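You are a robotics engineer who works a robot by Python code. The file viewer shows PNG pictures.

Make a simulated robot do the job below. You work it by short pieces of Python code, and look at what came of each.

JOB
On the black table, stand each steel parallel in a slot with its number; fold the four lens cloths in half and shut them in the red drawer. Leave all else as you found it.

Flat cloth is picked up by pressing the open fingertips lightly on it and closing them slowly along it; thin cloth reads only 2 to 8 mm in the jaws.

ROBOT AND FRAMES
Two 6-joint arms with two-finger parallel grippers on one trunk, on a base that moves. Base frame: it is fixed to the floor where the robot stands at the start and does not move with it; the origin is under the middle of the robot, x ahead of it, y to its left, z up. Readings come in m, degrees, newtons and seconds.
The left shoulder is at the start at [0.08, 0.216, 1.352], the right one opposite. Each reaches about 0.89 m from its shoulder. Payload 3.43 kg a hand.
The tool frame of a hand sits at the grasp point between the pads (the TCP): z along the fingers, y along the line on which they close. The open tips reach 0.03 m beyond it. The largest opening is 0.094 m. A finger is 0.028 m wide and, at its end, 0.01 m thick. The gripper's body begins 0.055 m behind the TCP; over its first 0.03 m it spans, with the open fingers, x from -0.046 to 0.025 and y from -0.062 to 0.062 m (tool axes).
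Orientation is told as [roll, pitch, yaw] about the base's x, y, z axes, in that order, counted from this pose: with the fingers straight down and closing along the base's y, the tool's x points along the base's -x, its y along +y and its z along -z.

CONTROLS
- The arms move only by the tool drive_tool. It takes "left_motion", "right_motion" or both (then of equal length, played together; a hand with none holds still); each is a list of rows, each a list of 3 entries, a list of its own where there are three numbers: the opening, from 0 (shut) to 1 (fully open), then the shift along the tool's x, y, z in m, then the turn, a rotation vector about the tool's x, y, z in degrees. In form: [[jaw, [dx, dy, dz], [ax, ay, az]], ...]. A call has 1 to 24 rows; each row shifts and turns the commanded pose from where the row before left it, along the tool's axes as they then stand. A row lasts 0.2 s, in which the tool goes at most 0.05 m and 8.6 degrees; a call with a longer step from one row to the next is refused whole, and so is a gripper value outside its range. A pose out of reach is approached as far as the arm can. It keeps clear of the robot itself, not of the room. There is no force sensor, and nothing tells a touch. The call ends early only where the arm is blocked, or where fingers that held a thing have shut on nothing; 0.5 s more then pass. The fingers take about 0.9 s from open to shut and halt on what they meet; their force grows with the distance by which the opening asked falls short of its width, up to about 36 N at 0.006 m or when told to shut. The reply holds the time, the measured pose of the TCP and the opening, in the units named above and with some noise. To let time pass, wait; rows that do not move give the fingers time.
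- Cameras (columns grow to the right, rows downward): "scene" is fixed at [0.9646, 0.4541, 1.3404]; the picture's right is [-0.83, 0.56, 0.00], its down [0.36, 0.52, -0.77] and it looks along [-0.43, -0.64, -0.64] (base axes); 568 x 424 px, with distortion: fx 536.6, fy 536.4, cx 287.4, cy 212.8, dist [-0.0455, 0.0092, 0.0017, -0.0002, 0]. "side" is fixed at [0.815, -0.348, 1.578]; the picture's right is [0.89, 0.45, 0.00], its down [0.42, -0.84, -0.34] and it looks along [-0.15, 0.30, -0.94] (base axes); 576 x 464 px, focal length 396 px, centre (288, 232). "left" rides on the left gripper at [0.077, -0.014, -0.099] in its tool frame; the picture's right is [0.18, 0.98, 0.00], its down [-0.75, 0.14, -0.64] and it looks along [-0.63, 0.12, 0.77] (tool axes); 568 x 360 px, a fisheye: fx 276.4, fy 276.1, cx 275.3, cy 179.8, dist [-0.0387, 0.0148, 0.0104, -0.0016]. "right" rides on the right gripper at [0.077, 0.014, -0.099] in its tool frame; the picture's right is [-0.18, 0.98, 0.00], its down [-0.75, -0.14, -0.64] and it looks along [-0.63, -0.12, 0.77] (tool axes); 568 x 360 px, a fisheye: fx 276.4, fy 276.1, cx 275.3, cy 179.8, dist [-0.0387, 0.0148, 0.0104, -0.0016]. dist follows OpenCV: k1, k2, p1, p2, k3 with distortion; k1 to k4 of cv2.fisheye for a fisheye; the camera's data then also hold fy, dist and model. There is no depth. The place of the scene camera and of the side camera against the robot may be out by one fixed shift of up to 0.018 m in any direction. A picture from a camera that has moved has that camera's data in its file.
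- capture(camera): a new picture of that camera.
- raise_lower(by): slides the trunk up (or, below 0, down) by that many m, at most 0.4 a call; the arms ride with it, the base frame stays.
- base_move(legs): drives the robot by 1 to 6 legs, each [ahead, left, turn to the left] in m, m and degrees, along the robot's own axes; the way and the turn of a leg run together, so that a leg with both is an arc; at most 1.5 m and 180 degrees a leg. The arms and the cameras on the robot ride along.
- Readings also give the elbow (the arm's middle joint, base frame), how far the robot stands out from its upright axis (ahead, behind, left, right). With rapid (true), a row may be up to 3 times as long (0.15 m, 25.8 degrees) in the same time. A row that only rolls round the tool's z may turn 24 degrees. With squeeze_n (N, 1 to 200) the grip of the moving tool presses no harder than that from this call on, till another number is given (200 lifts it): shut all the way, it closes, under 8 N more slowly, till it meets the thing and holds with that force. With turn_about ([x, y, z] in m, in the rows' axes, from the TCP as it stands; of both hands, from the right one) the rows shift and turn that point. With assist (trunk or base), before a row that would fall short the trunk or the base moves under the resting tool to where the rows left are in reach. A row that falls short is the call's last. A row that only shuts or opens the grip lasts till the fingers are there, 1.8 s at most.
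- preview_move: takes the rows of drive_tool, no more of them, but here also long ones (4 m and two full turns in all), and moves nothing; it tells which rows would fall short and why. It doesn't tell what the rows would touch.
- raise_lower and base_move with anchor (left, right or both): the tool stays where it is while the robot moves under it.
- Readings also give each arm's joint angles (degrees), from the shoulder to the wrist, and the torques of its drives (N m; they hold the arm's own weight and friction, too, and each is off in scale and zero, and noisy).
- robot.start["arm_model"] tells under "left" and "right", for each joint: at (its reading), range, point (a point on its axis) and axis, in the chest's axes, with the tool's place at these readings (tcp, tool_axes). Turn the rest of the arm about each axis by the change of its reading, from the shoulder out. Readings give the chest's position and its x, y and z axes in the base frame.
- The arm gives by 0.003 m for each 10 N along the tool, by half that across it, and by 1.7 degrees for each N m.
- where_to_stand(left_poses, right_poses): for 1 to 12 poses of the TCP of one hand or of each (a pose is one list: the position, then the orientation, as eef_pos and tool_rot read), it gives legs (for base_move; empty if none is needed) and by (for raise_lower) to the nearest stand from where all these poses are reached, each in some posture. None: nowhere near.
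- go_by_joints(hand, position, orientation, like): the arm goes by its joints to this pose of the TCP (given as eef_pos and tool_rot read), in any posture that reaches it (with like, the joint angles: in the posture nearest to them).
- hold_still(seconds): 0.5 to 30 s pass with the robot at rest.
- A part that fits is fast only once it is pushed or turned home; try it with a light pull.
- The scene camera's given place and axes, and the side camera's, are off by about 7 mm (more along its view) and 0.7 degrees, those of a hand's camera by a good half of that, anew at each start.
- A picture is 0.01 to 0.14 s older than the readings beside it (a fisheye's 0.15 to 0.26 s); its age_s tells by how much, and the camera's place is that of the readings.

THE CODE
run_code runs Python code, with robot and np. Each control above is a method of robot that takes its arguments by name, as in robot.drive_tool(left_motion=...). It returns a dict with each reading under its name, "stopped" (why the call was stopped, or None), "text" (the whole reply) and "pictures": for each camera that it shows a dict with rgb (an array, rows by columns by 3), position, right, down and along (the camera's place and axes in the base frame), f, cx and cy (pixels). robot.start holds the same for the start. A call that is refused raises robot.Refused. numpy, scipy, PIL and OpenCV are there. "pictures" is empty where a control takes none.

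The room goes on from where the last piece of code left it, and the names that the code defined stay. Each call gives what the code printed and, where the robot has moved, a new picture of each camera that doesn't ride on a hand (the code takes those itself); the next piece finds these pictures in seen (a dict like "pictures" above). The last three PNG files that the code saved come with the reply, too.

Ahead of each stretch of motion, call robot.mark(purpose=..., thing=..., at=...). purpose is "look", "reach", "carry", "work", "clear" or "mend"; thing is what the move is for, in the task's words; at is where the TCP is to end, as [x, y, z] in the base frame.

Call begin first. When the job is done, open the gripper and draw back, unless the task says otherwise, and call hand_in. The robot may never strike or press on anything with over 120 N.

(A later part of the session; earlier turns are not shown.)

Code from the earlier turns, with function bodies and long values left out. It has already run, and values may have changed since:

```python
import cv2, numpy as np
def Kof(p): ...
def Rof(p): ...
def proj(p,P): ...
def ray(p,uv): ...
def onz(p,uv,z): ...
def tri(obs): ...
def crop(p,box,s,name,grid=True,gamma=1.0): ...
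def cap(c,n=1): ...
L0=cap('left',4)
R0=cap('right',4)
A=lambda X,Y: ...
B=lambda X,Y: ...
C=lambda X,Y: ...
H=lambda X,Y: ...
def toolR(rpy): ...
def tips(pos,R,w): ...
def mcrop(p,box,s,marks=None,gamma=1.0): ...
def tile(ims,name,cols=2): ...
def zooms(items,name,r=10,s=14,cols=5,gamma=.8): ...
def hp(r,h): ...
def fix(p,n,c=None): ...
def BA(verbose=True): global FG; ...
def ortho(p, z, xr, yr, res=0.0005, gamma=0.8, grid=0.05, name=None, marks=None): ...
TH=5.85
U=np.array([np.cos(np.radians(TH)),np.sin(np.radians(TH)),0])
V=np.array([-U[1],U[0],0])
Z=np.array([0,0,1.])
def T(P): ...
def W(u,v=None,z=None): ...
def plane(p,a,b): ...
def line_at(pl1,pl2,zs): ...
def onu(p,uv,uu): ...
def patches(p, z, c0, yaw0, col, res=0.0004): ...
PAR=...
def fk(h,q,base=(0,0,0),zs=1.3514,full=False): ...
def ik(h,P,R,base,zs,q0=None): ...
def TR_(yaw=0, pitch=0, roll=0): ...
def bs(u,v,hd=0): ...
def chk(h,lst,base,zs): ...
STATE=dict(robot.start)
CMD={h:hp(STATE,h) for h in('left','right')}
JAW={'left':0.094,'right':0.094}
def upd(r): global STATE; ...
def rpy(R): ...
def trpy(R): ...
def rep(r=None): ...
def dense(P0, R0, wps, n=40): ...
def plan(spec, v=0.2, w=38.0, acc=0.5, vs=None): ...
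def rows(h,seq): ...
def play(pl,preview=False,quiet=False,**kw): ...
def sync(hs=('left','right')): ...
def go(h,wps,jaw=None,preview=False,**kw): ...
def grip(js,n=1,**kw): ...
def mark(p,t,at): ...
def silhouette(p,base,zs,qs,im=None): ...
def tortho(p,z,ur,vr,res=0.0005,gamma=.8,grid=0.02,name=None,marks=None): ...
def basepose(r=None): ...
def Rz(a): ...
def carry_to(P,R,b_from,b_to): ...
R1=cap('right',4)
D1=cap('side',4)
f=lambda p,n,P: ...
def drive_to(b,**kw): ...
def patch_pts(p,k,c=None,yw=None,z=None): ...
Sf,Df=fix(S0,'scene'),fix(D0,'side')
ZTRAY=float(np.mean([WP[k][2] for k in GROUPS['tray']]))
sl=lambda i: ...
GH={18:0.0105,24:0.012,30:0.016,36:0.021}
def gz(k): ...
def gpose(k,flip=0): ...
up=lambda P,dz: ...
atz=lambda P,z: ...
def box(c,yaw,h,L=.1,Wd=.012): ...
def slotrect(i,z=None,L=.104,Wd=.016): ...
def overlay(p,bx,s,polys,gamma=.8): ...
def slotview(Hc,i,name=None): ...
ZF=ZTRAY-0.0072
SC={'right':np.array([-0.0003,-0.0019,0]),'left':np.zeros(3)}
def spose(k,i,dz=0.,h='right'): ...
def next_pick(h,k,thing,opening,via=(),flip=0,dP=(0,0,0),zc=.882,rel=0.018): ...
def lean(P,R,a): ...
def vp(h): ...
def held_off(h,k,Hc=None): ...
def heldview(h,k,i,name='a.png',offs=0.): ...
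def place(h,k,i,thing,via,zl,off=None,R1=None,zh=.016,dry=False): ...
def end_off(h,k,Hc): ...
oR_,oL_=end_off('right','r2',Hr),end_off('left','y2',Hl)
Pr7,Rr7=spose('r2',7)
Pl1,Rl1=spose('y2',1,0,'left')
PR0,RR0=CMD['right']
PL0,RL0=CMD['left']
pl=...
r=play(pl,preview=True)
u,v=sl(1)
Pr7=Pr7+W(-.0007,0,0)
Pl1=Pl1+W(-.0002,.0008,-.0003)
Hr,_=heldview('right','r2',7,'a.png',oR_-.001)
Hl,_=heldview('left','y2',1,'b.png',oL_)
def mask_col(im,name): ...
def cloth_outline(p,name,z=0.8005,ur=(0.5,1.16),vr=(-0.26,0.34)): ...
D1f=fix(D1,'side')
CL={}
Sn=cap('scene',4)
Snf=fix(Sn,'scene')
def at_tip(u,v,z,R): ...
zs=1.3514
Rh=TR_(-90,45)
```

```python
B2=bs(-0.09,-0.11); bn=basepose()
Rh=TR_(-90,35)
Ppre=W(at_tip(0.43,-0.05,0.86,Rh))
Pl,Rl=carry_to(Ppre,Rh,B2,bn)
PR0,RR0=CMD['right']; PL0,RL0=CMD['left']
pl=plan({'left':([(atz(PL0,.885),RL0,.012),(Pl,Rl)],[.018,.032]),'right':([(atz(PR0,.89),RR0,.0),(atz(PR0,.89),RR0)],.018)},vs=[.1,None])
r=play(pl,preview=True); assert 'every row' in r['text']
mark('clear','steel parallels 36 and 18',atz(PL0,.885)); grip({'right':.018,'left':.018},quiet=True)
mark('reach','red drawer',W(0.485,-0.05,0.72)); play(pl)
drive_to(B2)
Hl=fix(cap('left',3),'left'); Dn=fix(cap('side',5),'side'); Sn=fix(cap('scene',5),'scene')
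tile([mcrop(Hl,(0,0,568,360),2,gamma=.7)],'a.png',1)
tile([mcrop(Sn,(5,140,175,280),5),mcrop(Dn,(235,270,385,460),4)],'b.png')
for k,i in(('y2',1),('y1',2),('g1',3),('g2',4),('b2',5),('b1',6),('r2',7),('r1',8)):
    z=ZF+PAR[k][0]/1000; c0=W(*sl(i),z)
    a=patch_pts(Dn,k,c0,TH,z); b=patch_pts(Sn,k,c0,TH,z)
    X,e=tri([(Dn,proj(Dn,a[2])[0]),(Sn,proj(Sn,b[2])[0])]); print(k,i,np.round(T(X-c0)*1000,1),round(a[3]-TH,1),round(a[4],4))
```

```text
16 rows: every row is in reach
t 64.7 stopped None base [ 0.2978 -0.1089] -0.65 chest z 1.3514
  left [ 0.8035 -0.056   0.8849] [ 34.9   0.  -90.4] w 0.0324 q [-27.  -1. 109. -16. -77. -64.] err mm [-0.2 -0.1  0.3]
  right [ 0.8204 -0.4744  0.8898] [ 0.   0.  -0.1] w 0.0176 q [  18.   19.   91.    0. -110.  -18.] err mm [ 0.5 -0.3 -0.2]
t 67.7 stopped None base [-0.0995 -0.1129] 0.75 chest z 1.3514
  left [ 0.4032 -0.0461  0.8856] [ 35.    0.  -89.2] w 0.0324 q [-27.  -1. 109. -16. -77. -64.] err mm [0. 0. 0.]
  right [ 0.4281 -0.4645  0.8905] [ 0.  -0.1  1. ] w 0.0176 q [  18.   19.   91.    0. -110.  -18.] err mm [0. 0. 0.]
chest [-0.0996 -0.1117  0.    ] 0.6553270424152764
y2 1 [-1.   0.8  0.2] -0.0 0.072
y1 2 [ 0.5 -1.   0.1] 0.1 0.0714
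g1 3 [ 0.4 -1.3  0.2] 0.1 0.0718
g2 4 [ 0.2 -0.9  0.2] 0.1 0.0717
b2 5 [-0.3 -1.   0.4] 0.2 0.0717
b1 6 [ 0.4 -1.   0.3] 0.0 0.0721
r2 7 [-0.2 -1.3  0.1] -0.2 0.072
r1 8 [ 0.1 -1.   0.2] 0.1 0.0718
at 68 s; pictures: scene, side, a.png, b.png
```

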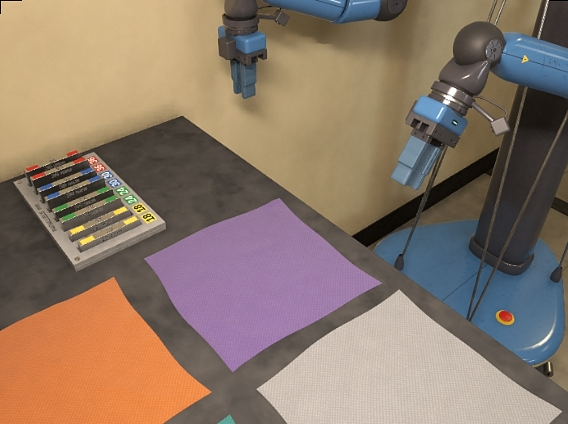

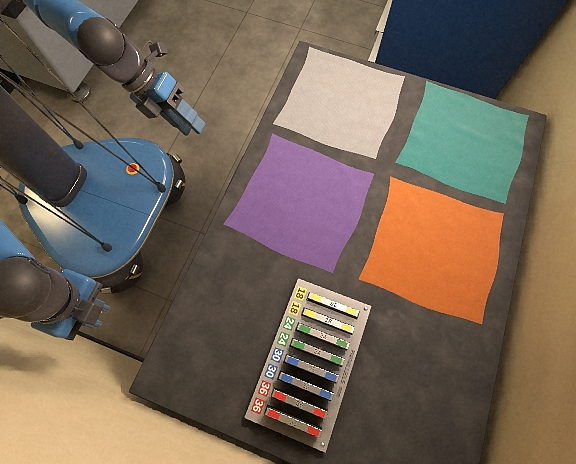

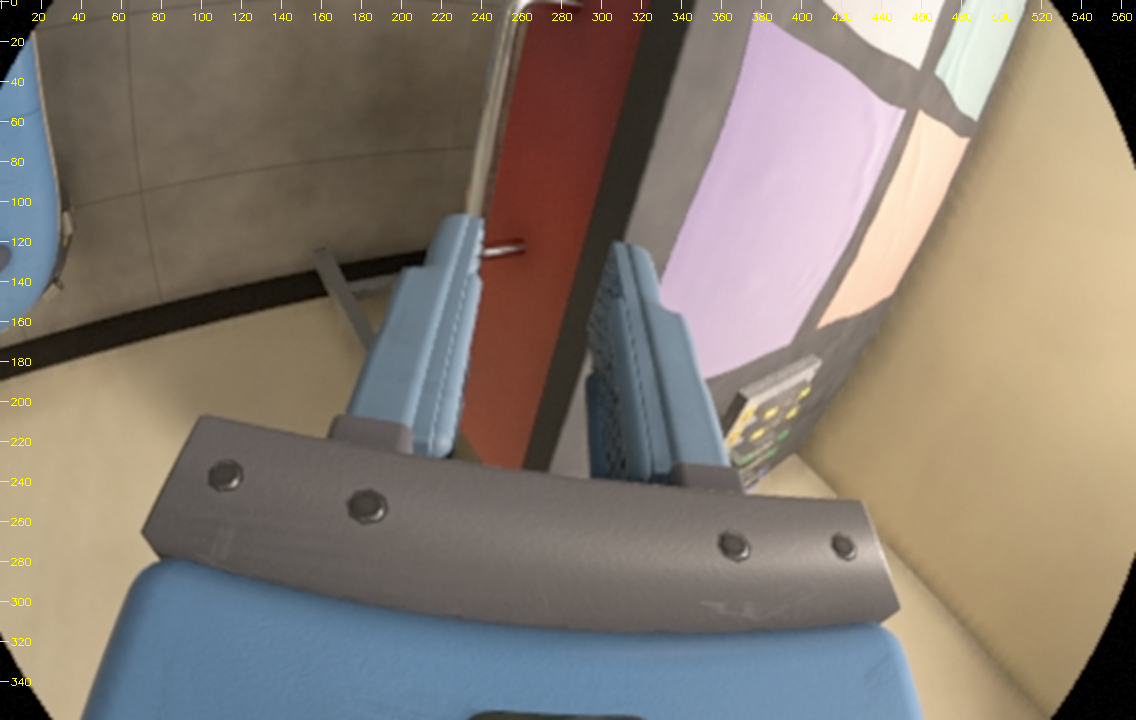

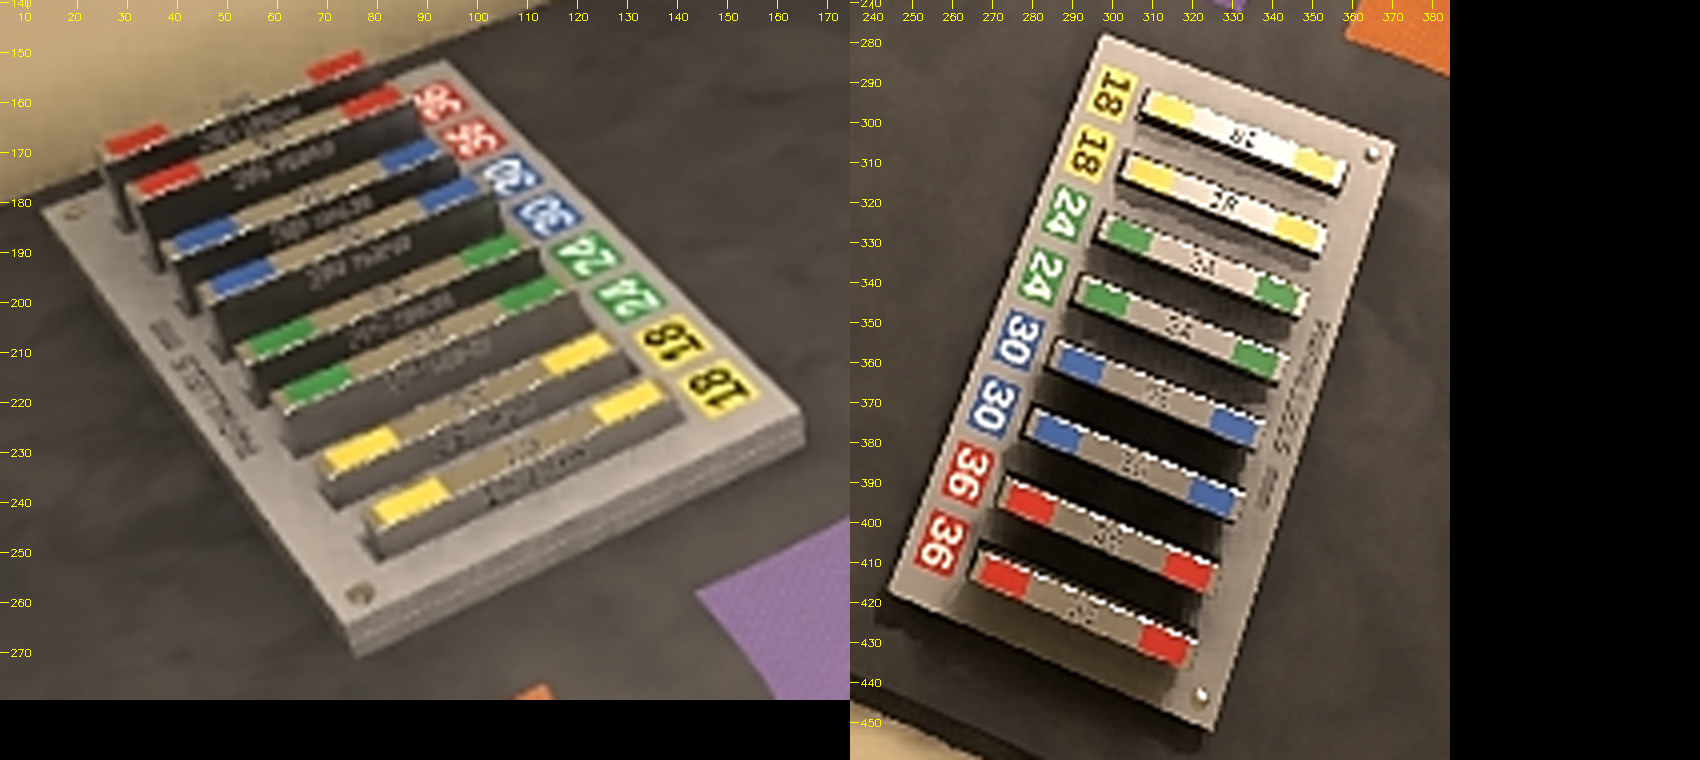

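```python
Rf,R1f,Lf=fix(R0,'right'),fix(R1,'right'),fix(L0,'left')
tile([mcrop(Hl,(215,0,335,140),6,gamma=.7),mcrop(R1,(335,120,455,180),6,gamma=.7),mcrop(R0,(395,100,515,160),6,gamma=.7)],'a.png',3)
def line_v(p1,p2,vs): return np.array([T(np.linalg.solve(np.array([p1[0],p2[0],V]),[p1[1],p2[1],v])) for v in vs])
pH=plane(Hl,(253.5,16),(236.5,103))
print(line_v(pH,plane(R1f,(348,160.5),(428,143.8)),[0,-.1]),line_v(pH,plane(Rf,(410,133.5),(480,116)),[0,-.1]))
print('right post',T(onu(Hl,[(261,122)],0.535)),'left post',T(onu(Hl,[(290,2)],0.535)))
print('front bottom edge',T(onu(Hl,[(252,60),(229,212)],0.535)))
```

```text
[[ 0.4856  0.      0.7178]
 [ 0.4827 -0.1     0.7201]] [[ 0.5052  0.      0.686 ]
 [ 0.4761 -0.1     0.7308]]
right post [[ 0.535  -0.1406  0.7026]] left post [[0.535  0.0197 0.7061]]
front bottom edge [[ 0.535  -0.0697  0.6549]
 [ 0.535  -0.3579  0.6586]]
at 68 s; pictures: none, as the robot has not moved
```

```python
hb=np.linalg.solve(np.array([pH[0],V,Z]),[pH[1],-0.06,0.705]); print(T(hb))
Pg=hb+Rh[:,2]*0.012-Rh[:,2]*0.03
wps=[(Pg-Rh[:,2]*0.06,Rh,.03),(Pg,Rh)]
r=go('left',wps+[(Pg-U*0.28,Rh,0)],0.032,preview=True)
r=go('left',wps,0.032,preview=True); assert 'every row' in r['text']
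go('left',wps,0.032,vs=[None,.08])
Hl2=fix(cap('left',3),'left')
tile([mcrop(Hl2,(130,0,430,260),4,gamma=.7)],'a.png',1)
```

```text
[ 0.4926 -0.06    0.705 ]
13 rows: every row is in reach
7 rows: every row is in reach
t 69.9 stopped None base [-0.0993 -0.1129] 0.75 chest z 1.3514
  left [ 0.4827 -0.06    0.7191] [ 34.9   0.1 -89.7] w 0.0324 q [-24.  14.  60. -20. -43. -56.] err mm [ 0.4 -0.  -0.6]
  right [ 0.4293 -0.4644  0.8898] [0. 0. 1.] w 0.0176 q [  18.   19.   91.    0. -110.  -18.] err mm [ 1.2  0.1 -0.7]
at 70 s; pictures: scene, side, a.png
```

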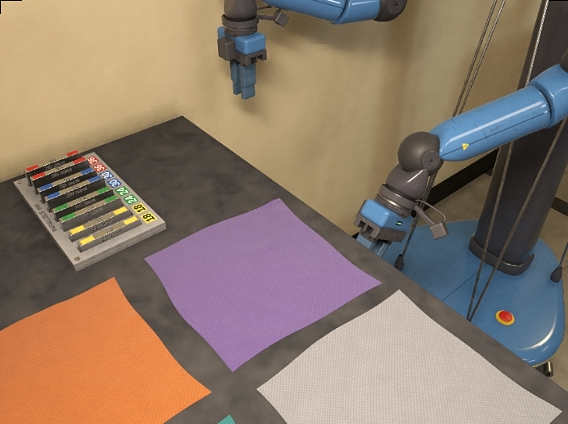

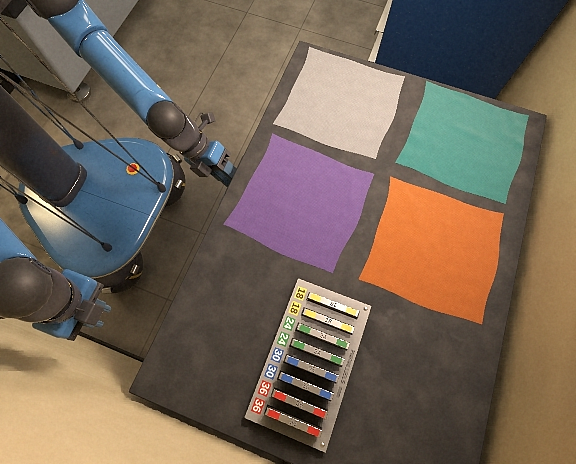

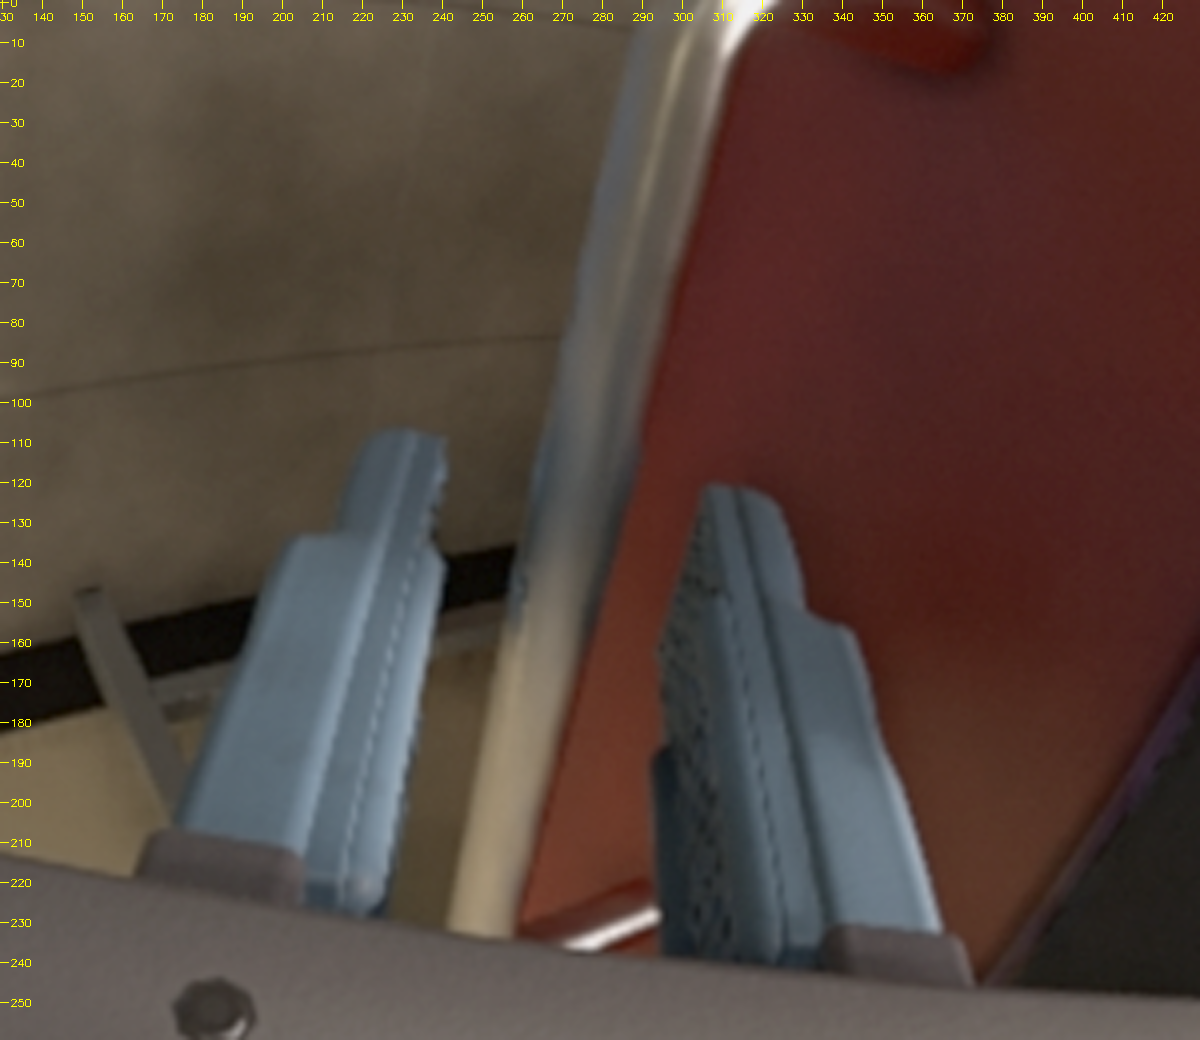

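```python
mark('work','red drawer',Pg-U*0.22)
grip({'left':0}); tq=STATE['left_joint torques']
go('left',[(Pg-U*0.02,Rh,0),(Pg-U*0.22,Rh)],0,vs=[.05,.10]); print(tq,STATE['left_joint torques'])
Hl3=fix(cap('left',3),'left'); Hr3=fix(cap('right',3),'right'); Dn=fix(cap('side',5),'side'); Sn=fix(cap('scene',5),'scene')
tile([mcrop(Hl3,(0,0,568,360),2,gamma=.7)],'a.png',1); tile([mcrop(Hr3,(0,0,568,360),2,gamma=.7)],'b.png',1)
tile([mcrop(Dn,(80,30,320,330),3,gamma=.7),mcrop(Sn,(260,130,568,400),3,gamma=.7)],'c.png')
```

```text
t 70.6 stopped None base [-0.0993 -0.1129] 0.75 chest z 1.3515
  left [ 0.4836 -0.06    0.7203] [ 34.9  -0.1 -90. ] w 0.0118 q [-24.  14.  60. -19. -43. -56.] err mm [ 1.3 -0.   0.6]
  right [ 0.4292 -0.4643  0.8899] [0. 0. 1.] w 0.0176 q [  18.   19.   91.    0. -110.  -18.] err mm [ 1.1  0.2 -0.6]
t 73.6 stopped None base [-0.0994 -0.1129] 0.75 chest z 1.3515
  left [ 0.264  -0.0595  0.7203] [ 35.3   0.1 -89.6] w 0.0118 q [-46. -16.  94. -30. -55. -32.] err mm [1.8 0.5 0.6]
  right [ 0.4291 -0.4641  0.89  ] [0. 0. 1.] w 0.0176 q [  18.   19.   91.    0. -110.  -18.] err mm [ 1.   0.4 -0.5]
[-0.79, 9.23, -0.47, 6.03, -0.32, 0.2, -0.32] [-0.57, 1.28, -0.53, 5.83, 0.42, 0.21, -0.48]
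at 74 s; pictures: scene, side, a.png, b.png, c.png
```

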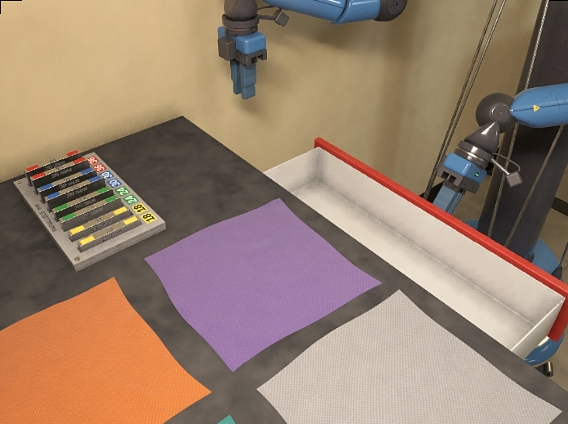

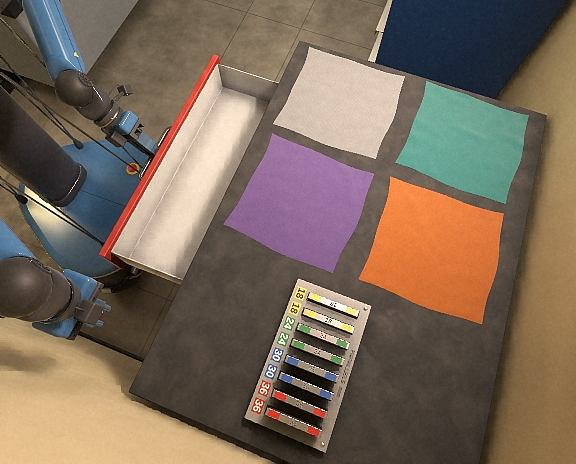

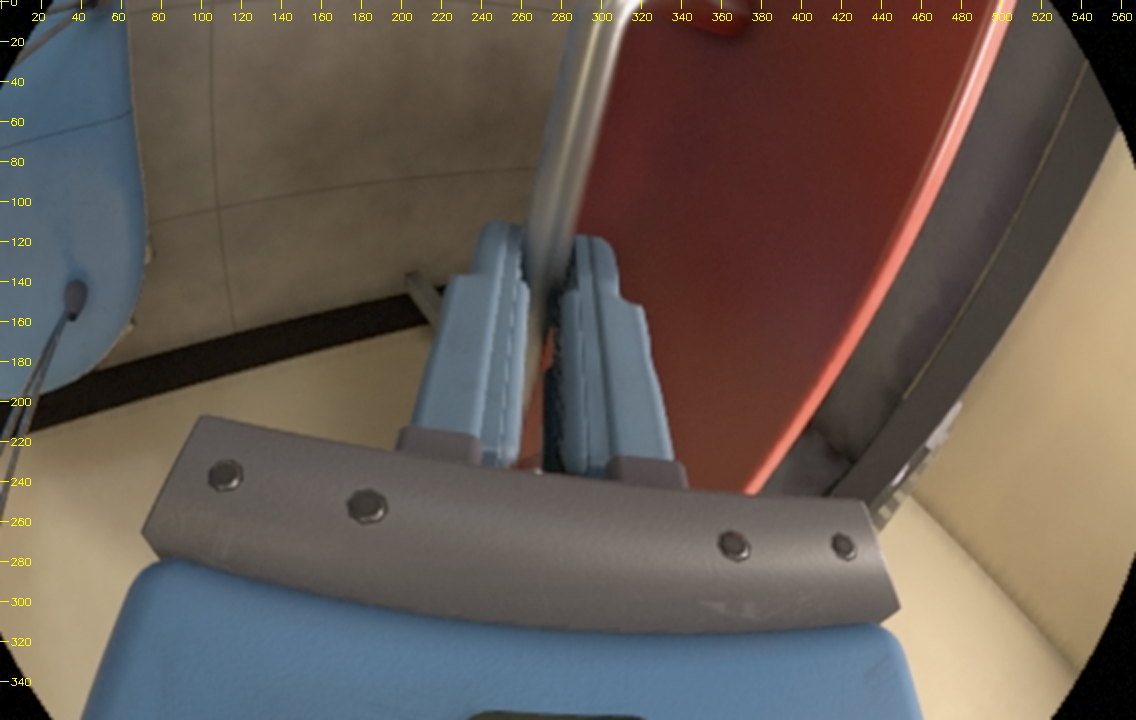

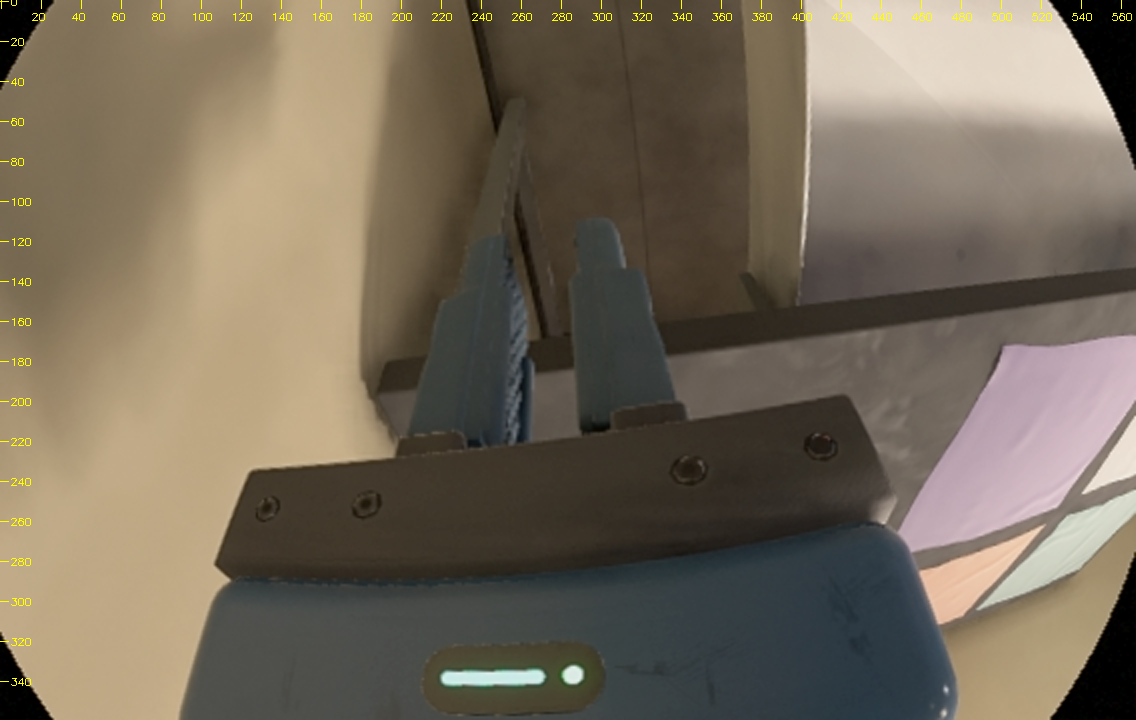

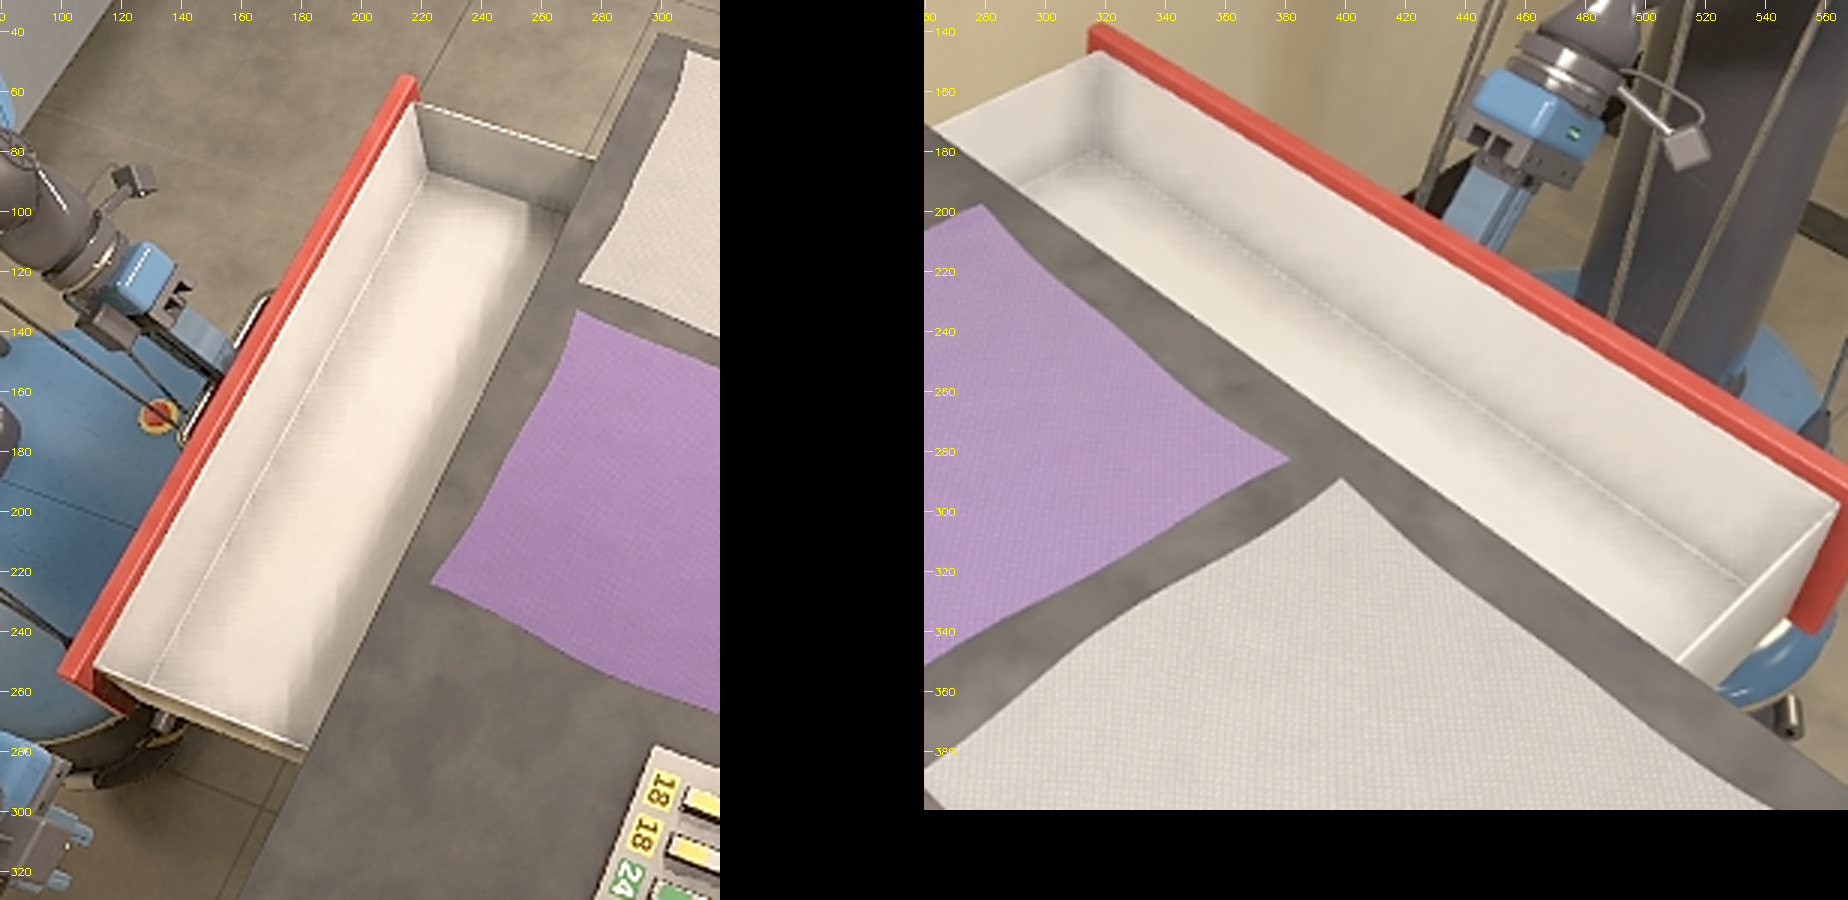

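```python
dd=lambda X,Y:(X/3+80-.5,Y/3+30-.5); ss=lambda X,Y:((X-924)/3+260-.5,Y/3+130-.5)
for n,a,b in[('inner top L',dd(415,103),ss(1836,505)),('inner top R',dd(96,664),ss(1100,50)),('panel top outer R',dd(58,672),ss(1100,24))]:
    X,e=tri([(Dn,a),(Sn,b)]); print(n,T(X),e)
pa=plane(Dn,dd(424,175),dd(152,675)); pb=plane(Sn,ss(1115,165),ss(1742,583))
print('floor front line',line_v(pa,pb,[-.3,0,.2]))
print('floor corner L',T(onu(Dn,[dd(428,168)],0.33)),'floor corner R',T(onu(Sn,[ss(1095,152)],0.33)))
print('right side top',T(onz(Dn,[dd(110,673),dd(305,748)],0.75)),'left side top',T(onz(Dn,[dd(425,104),dd(595,157)],0.75)))
def onv(p,uv,vv):
    D=ray(p,uv); t=(vv-p['position']@V)/(D@V); return p['position']+D*t[:,None]
print('panel left bottom',T(onv(Sn,[ss(1815,636),ss(1788,615)],0.24)))
```

```text
inner top L [0.3344 0.2171 0.7535] [0.0004, 0.0004]
inner top R [ 0.334  -0.3372  0.7557] [0.0002, 0.0002]
panel top outer R [ 0.3174 -0.3539  0.7637] [0.0012, 0.0012]
floor front line [[ 0.3316 -0.3     0.6648]
 [ 0.3313 -0.      0.6652]
 [ 0.3311  0.2     0.6654]]
floor corner L [[0.33   0.2219 0.6628]] floor corner R [[ 0.33   -0.3417  0.6629]]
right side top [[ 0.344  -0.3389  0.75  ]
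 [ 0.5016 -0.3377  0.75  ]] left side top [[0.3416 0.2217 0.75  ]
 [0.5025 0.2227 0.75  ]]
panel left bottom [[0.3541 0.24   0.6867]
 [0.4286 0.24   0.7653]]
at 74 s; pictures: none, as the robot has not moved
```

```python
go('left',[(Pg-U*0.27,Rh)],0,v=.06)
DOPEN=0.27
def midline(c,half=0.095):
    # c: outline points (u,v) of a flat cloth -> the two pinch points on its middle line and the line's yaw
    rect=cv2.minAreaRect((c*1000).astype(np.float32)); a=(rect[2]+45)%90-45
    k={q:c[np.argmax(c@np.array(d))] for q,d in {'FR':(-1,-1),'FL':(-1,1),'BL':(1,1),'BR':(1,-1)}.items()}
    e1=k['BL']+k['BR']-k['FL']-k['FR']; e2=k['FL']+k['BL']-k['FR']-k['BR']
    a=(np.degrees(np.arctan2(e1[1],e1[0]))+np.degrees(np.arctan2(-e2[0],e2[1])))/2
    M=Rz(a)[:2,:2]; q=c@M; um=(q[:,0].max()+q[:,0].min())/2
    band=q[np.abs(q[:,0]-um)<.012]; vm=(np.median(band[band[:,1]>q[:,1].mean(),1])+np.median(band[band[:,1]<q[:,1].mean(),1]))/2
    out=[]
    for s in(1,-1):
        b=q[np.abs(q[:,1]-(vm+s*half))<.008]; n_,f_=np.median(b[b[:,0]<um,0]),np.median(b[b[:,0]>um,0]); out.append(M@np.array([(n_+f_)/2,vm+s*half]))
    d=out[0]-out[1]
    return out[0],out[1],np.degrees(np.arctan2(-d[0],d[1]))
c,a=cloth_outline(Dn,'purple'); pLm,pRm,ya=midline(c); print(pLm,pRm,ya)
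B3=bs(0.055,-0.125); bn=basepose()
PLh,RLh=carry_to(W(*pLm,0.875),TR_(-90+ya),B3,bn); PRh,RRh=carry_to(W(*pRm,0.875),TR_(90+ya),B3,bn)
PL0,RL0=CMD['left']; PR0,RR0=CMD['right']
wl=[(PL0-RL0[:,2]*0.035,RL0,.015),(PL0+W(0.0,0.03,0.135),TR_(-90,28),.05),(PLh,RLh)]
wr=[(PR0,RR0,0),(PR0+W(0.03,0.06,0),TR_(30),.05),(PRh,RRh)]
pl=plan({'left':(wl,[.032,.032,.05]),'right':(wr,[.018,.05,.05])},vs=[.1,None,None])
r=play(pl,preview=True)
for p,R,j in pl['left'][:9]: print(T(p+R[:,2]*.03),end=' ')
```

```text
t 75.0 stopped None base [-0.0994 -0.1129] 0.75 chest z 1.3514
  left [ 0.2147 -0.0594  0.7203] [ 35.3   0.2 -89.6] w 0.0118 q [-55. -21.  97. -34. -59. -22.] err mm [2.4 0.6 0.6]
  right [ 0.4291 -0.4643  0.8899] [0. 0. 1.] w 0.0176 q [  18.   19.   91.    0. -110.  -18.] err mm [ 1.   0.2 -0.6]
[ 0.6874 -0.0001] [ 0.6754 -0.1897] -3.623612557931682
15 rows: every row is in reach
[ 0.2209 -0.06    0.7074] [ 0.2121 -0.0589  0.7247] [ 0.2129 -0.0538  0.7453] [ 0.2173 -0.046   0.7724] [ 0.2232 -0.0385  0.7979] [ 0.2354 -0.0318  0.8163] [ 0.2648 -0.0238  0.8295] [ 0.3021 -0.0176  0.8318] [ 0.3395 -0.0114  0.8336]
at 75 s; pictures: scene, side
```

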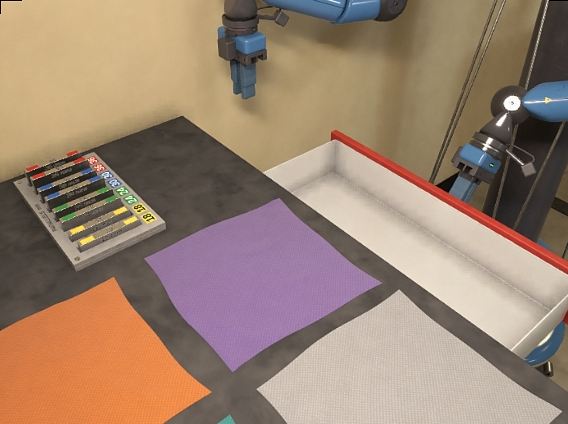

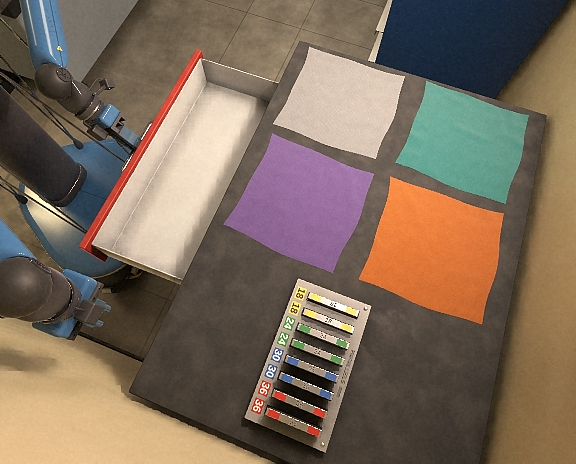

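```python
mark('clear','red drawer',PL0-RL0[:,2]*0.035); grip({'left':.032},quiet=True)
mark('reach','lens cloth (purple)',W(*pLm,0.83)); play(pl)
drive_to(B3)
Hl=fix(cap('left',3),'left'); Hr=fix(cap('right',3),'right')
tile([mcrop(Hl,(0,0,568,360),2,gamma=.8)],'a.png',1); tile([mcrop(Hr,(0,0,568,360),2,gamma=.8)],'b.png',1)
```

```text
t 80.1 stopped None base [-0.0994 -0.1129] 0.75 chest z 1.3514
  left [0.5346 0.0208 0.8738] [ -0.2   0.1 -92.9] w 0.0498 q [ -9.  36.  60.  -0. -97. -84.] err mm [ 1.8  0.2 -1.2]
  right [ 0.5243 -0.1693  0.8727] [ 0.1  0.  86.8] w 0.0496 q [-16.  36.  60.   0. -96. -71.] err mm [ 1.3 -0.2 -2.3]
t 82.4 stopped None base [ 0.0539 -0.1248] 0.15 chest z 1.3514
  left [0.6835 0.002  0.8741] [ -0.2   0.1 -93.4] w 0.0498 q [ -9.  36.  61.  -0. -97. -84.] err mm [0. 0. 0.]
  right [ 0.672 -0.188  0.874] [ 0.   0.  86.4] w 0.0496 q [-16.  36.  60.   0. -96. -71.] err mm [0. 0. 0.]
chest [ 0.0494 -0.1248  0.    ] 0.17130163944652121
at 82 s; pictures: scene, side, a.png, b.png
```

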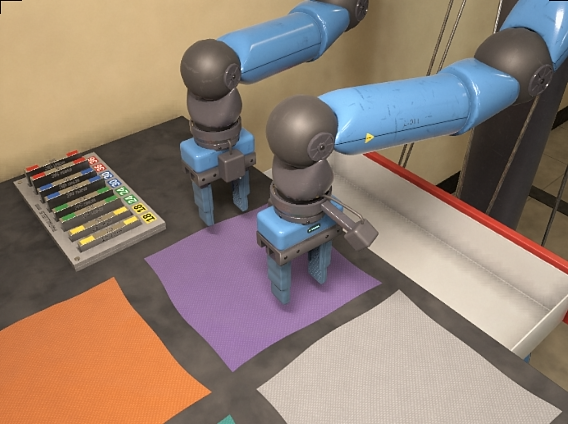

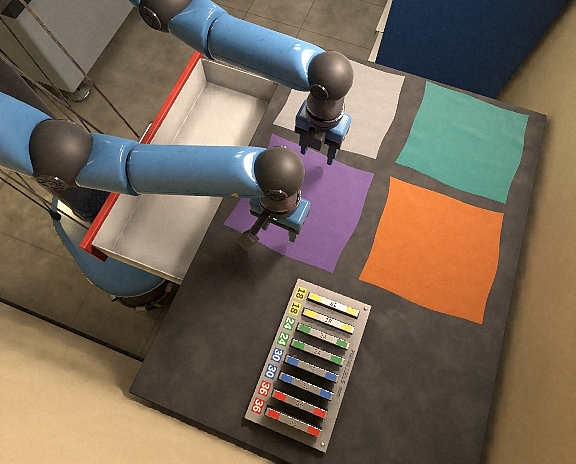

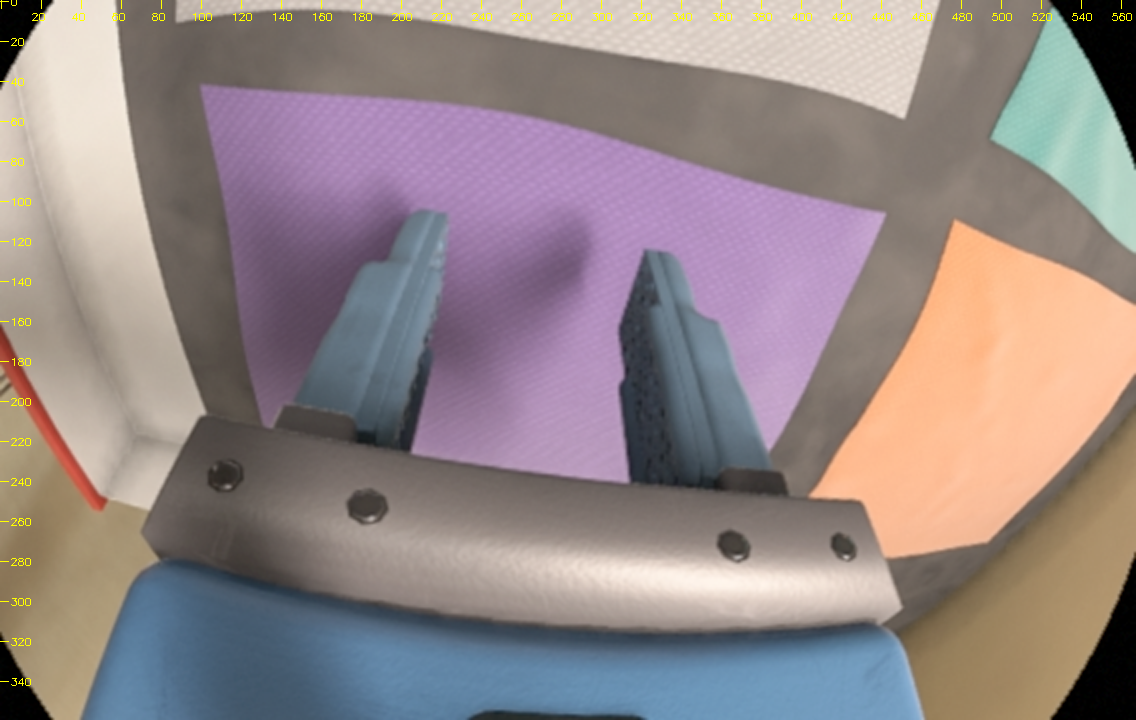

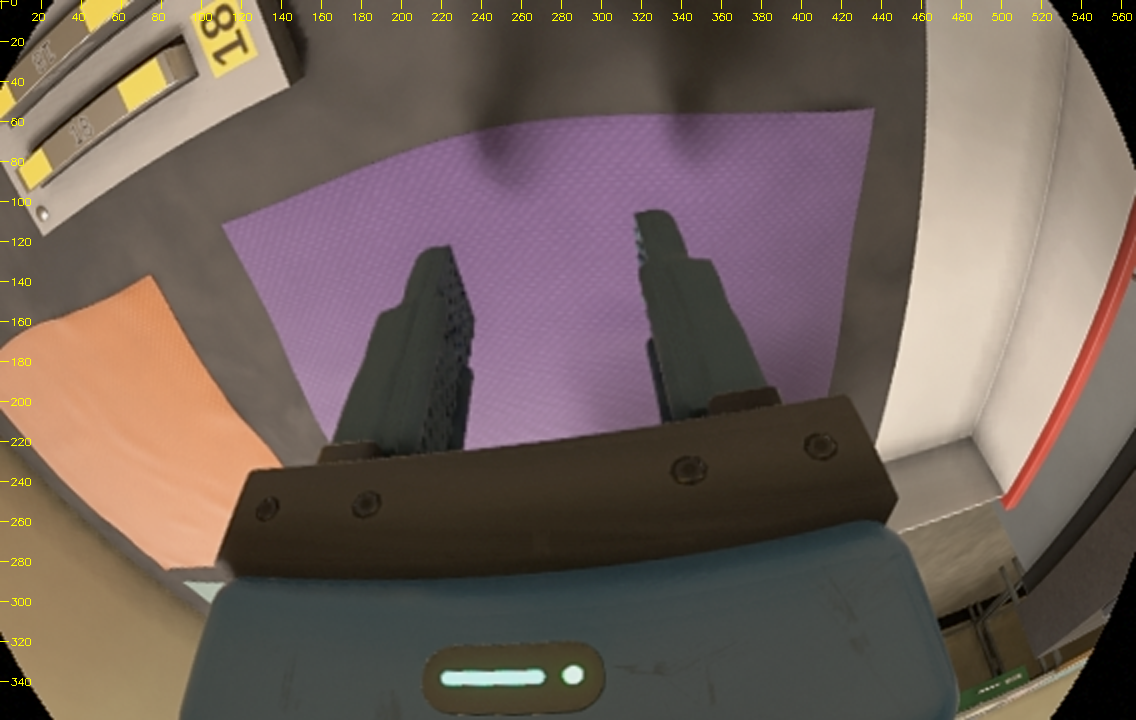

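```python
def tq(): return {h:np.array(STATE[h+'_joint torques'])[[1,3]] for h in('left','right')}
def both(wl,wr,jaw,preview=False,**kw):
    pk={k:kw.pop(k) for k in('v','w','acc','vs') if k in kw}
    return play(plan({'left':(wl,jaw),'right':(wr,jaw)},**pk),preview,**kw)
t0=tq(); RLp,RRp=TR_(-90+ya),TR_(90+ya); zp=0.8298
both([(W(*pLm,.842),RLp,.004),(W(*pLm,zp),RLp)],[(W(*pRm,.842),RRp,.004),(W(*pRm,zp),RRp)],.05,vs=[.1,.025])
print(t0,tq())
def hands(name='a.png',gamma=.8,bx=(0,0,568,300),s=2):
    Hl=fix(cap('left',2),'left'); Hr=fix(cap('right',2),'right')
    tile([mcrop(Hl,bx,s,gamma=gamma),mcrop(Hr,bx,s,gamma=gamma)],name,1); return Hl,Hr
Hl,Hr=hands()
```

```text
t 83.8 stopped None base [ 0.054  -0.1248] 0.15 chest z 1.3516
  left [ 0.6882 -0.0001  0.8311] [ -0.1   0.1 -93.4] w 0.0498 q [-10.  38.  50.  -0. -87. -84.] err mm [ 0.7 -0.   1.3]
  right [ 0.6762 -0.1893  0.8313] [-0.1  0.  86.4] w 0.0496 q [-15.  38.  50.   0. -87. -71.] err mm [0.8 0.4 1.5]
{'left': array([17.39,  7.29]), 'right': array([25.46,  7.32])} {'left': array([17.47,  6.08]), 'right': array([25.  ,  5.63])}
at 84 s; pictures: scene, side, a.png
```

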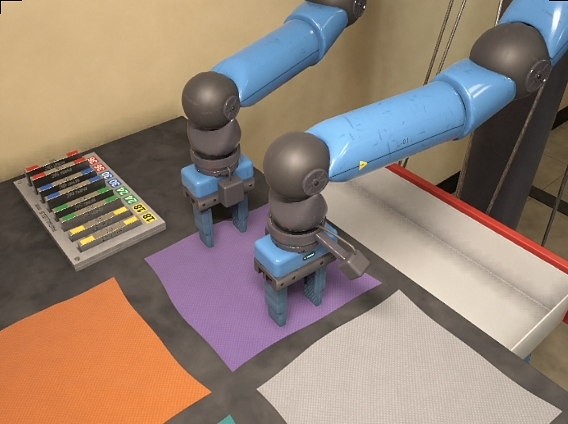

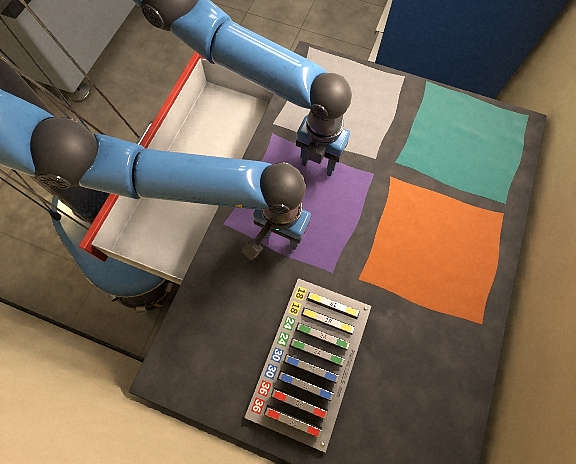

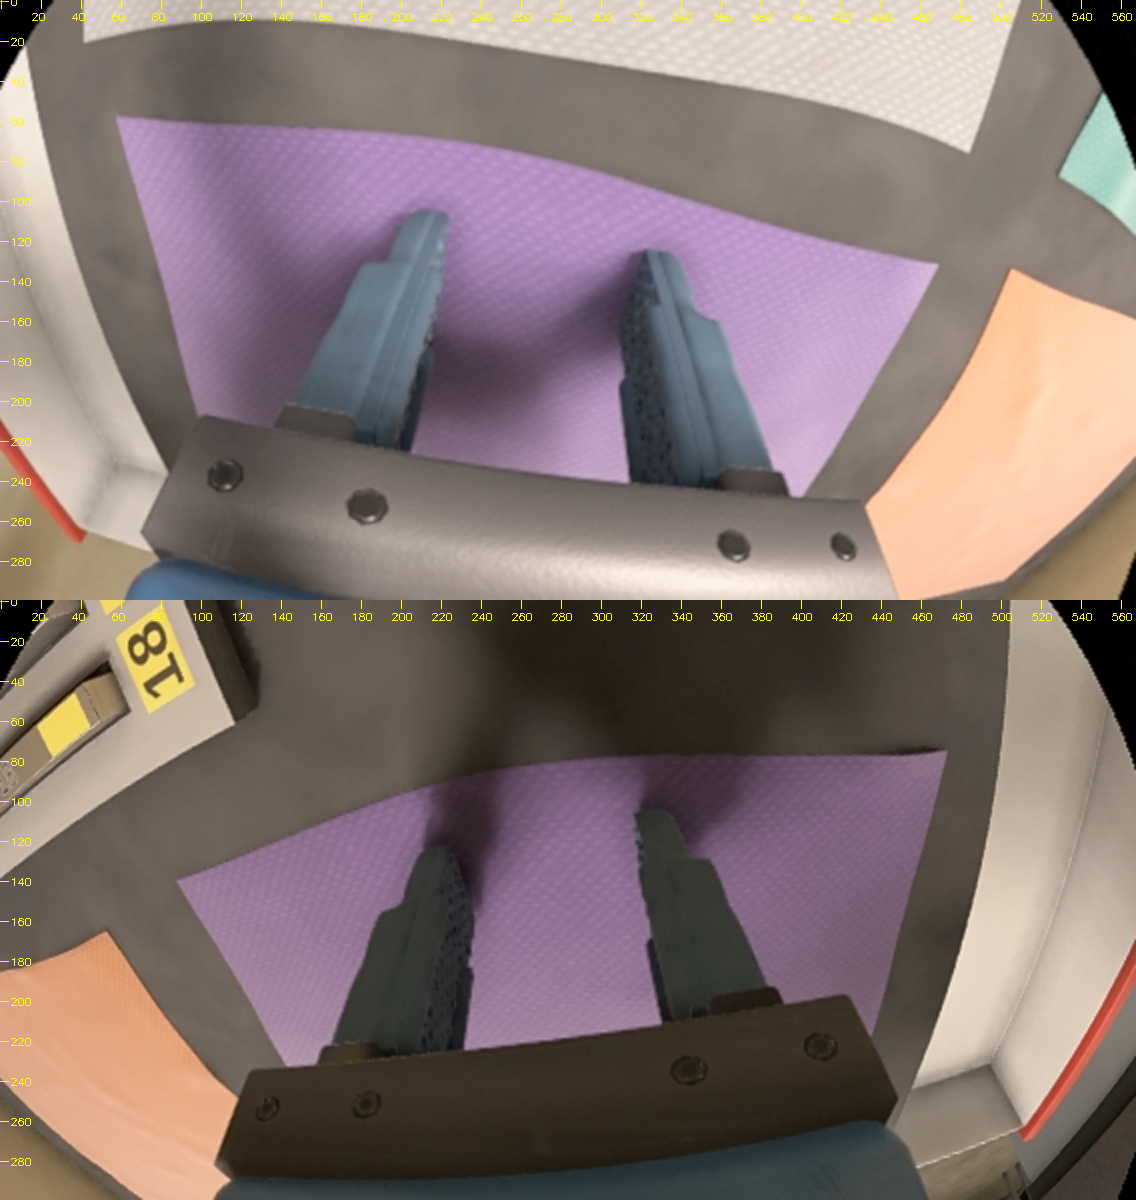

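```python
def slow_close(n=8,hs=('left','right'),to=0.):
    pl={}
    for h in hs:
        P,R=CMD[h]; js=list(np.linspace(JAW[h],to,n+1)[1:])
        pl[h]=[(P-Z*0.00004*(i+1),R,j) for i,j in enumerate(js)]
    return play(pl)
mark('work','lens cloth (purple)',W(*pLm,zp))
slow_close()
Hl,Hr=hands()
```

```text
t 89.9 stopped None base [ 0.054  -0.1248] 0.15 chest z 1.3514
  left [ 0.6878 -0.0003  0.8311] [  0.1   0.  -93.5] w 0.0018 q [-10.  38.  50.   0. -88. -84.] err mm [ 0.3 -0.2  1.6]
  right [ 0.6761 -0.1896  0.8313] [-0.2 -0.2 86.4] w 0.0019 q [-15.  37.  50.   0. -88. -71.] err mm [0.7 0.1 1.8]
at 90 s; pictures: scene, side, a.png
```

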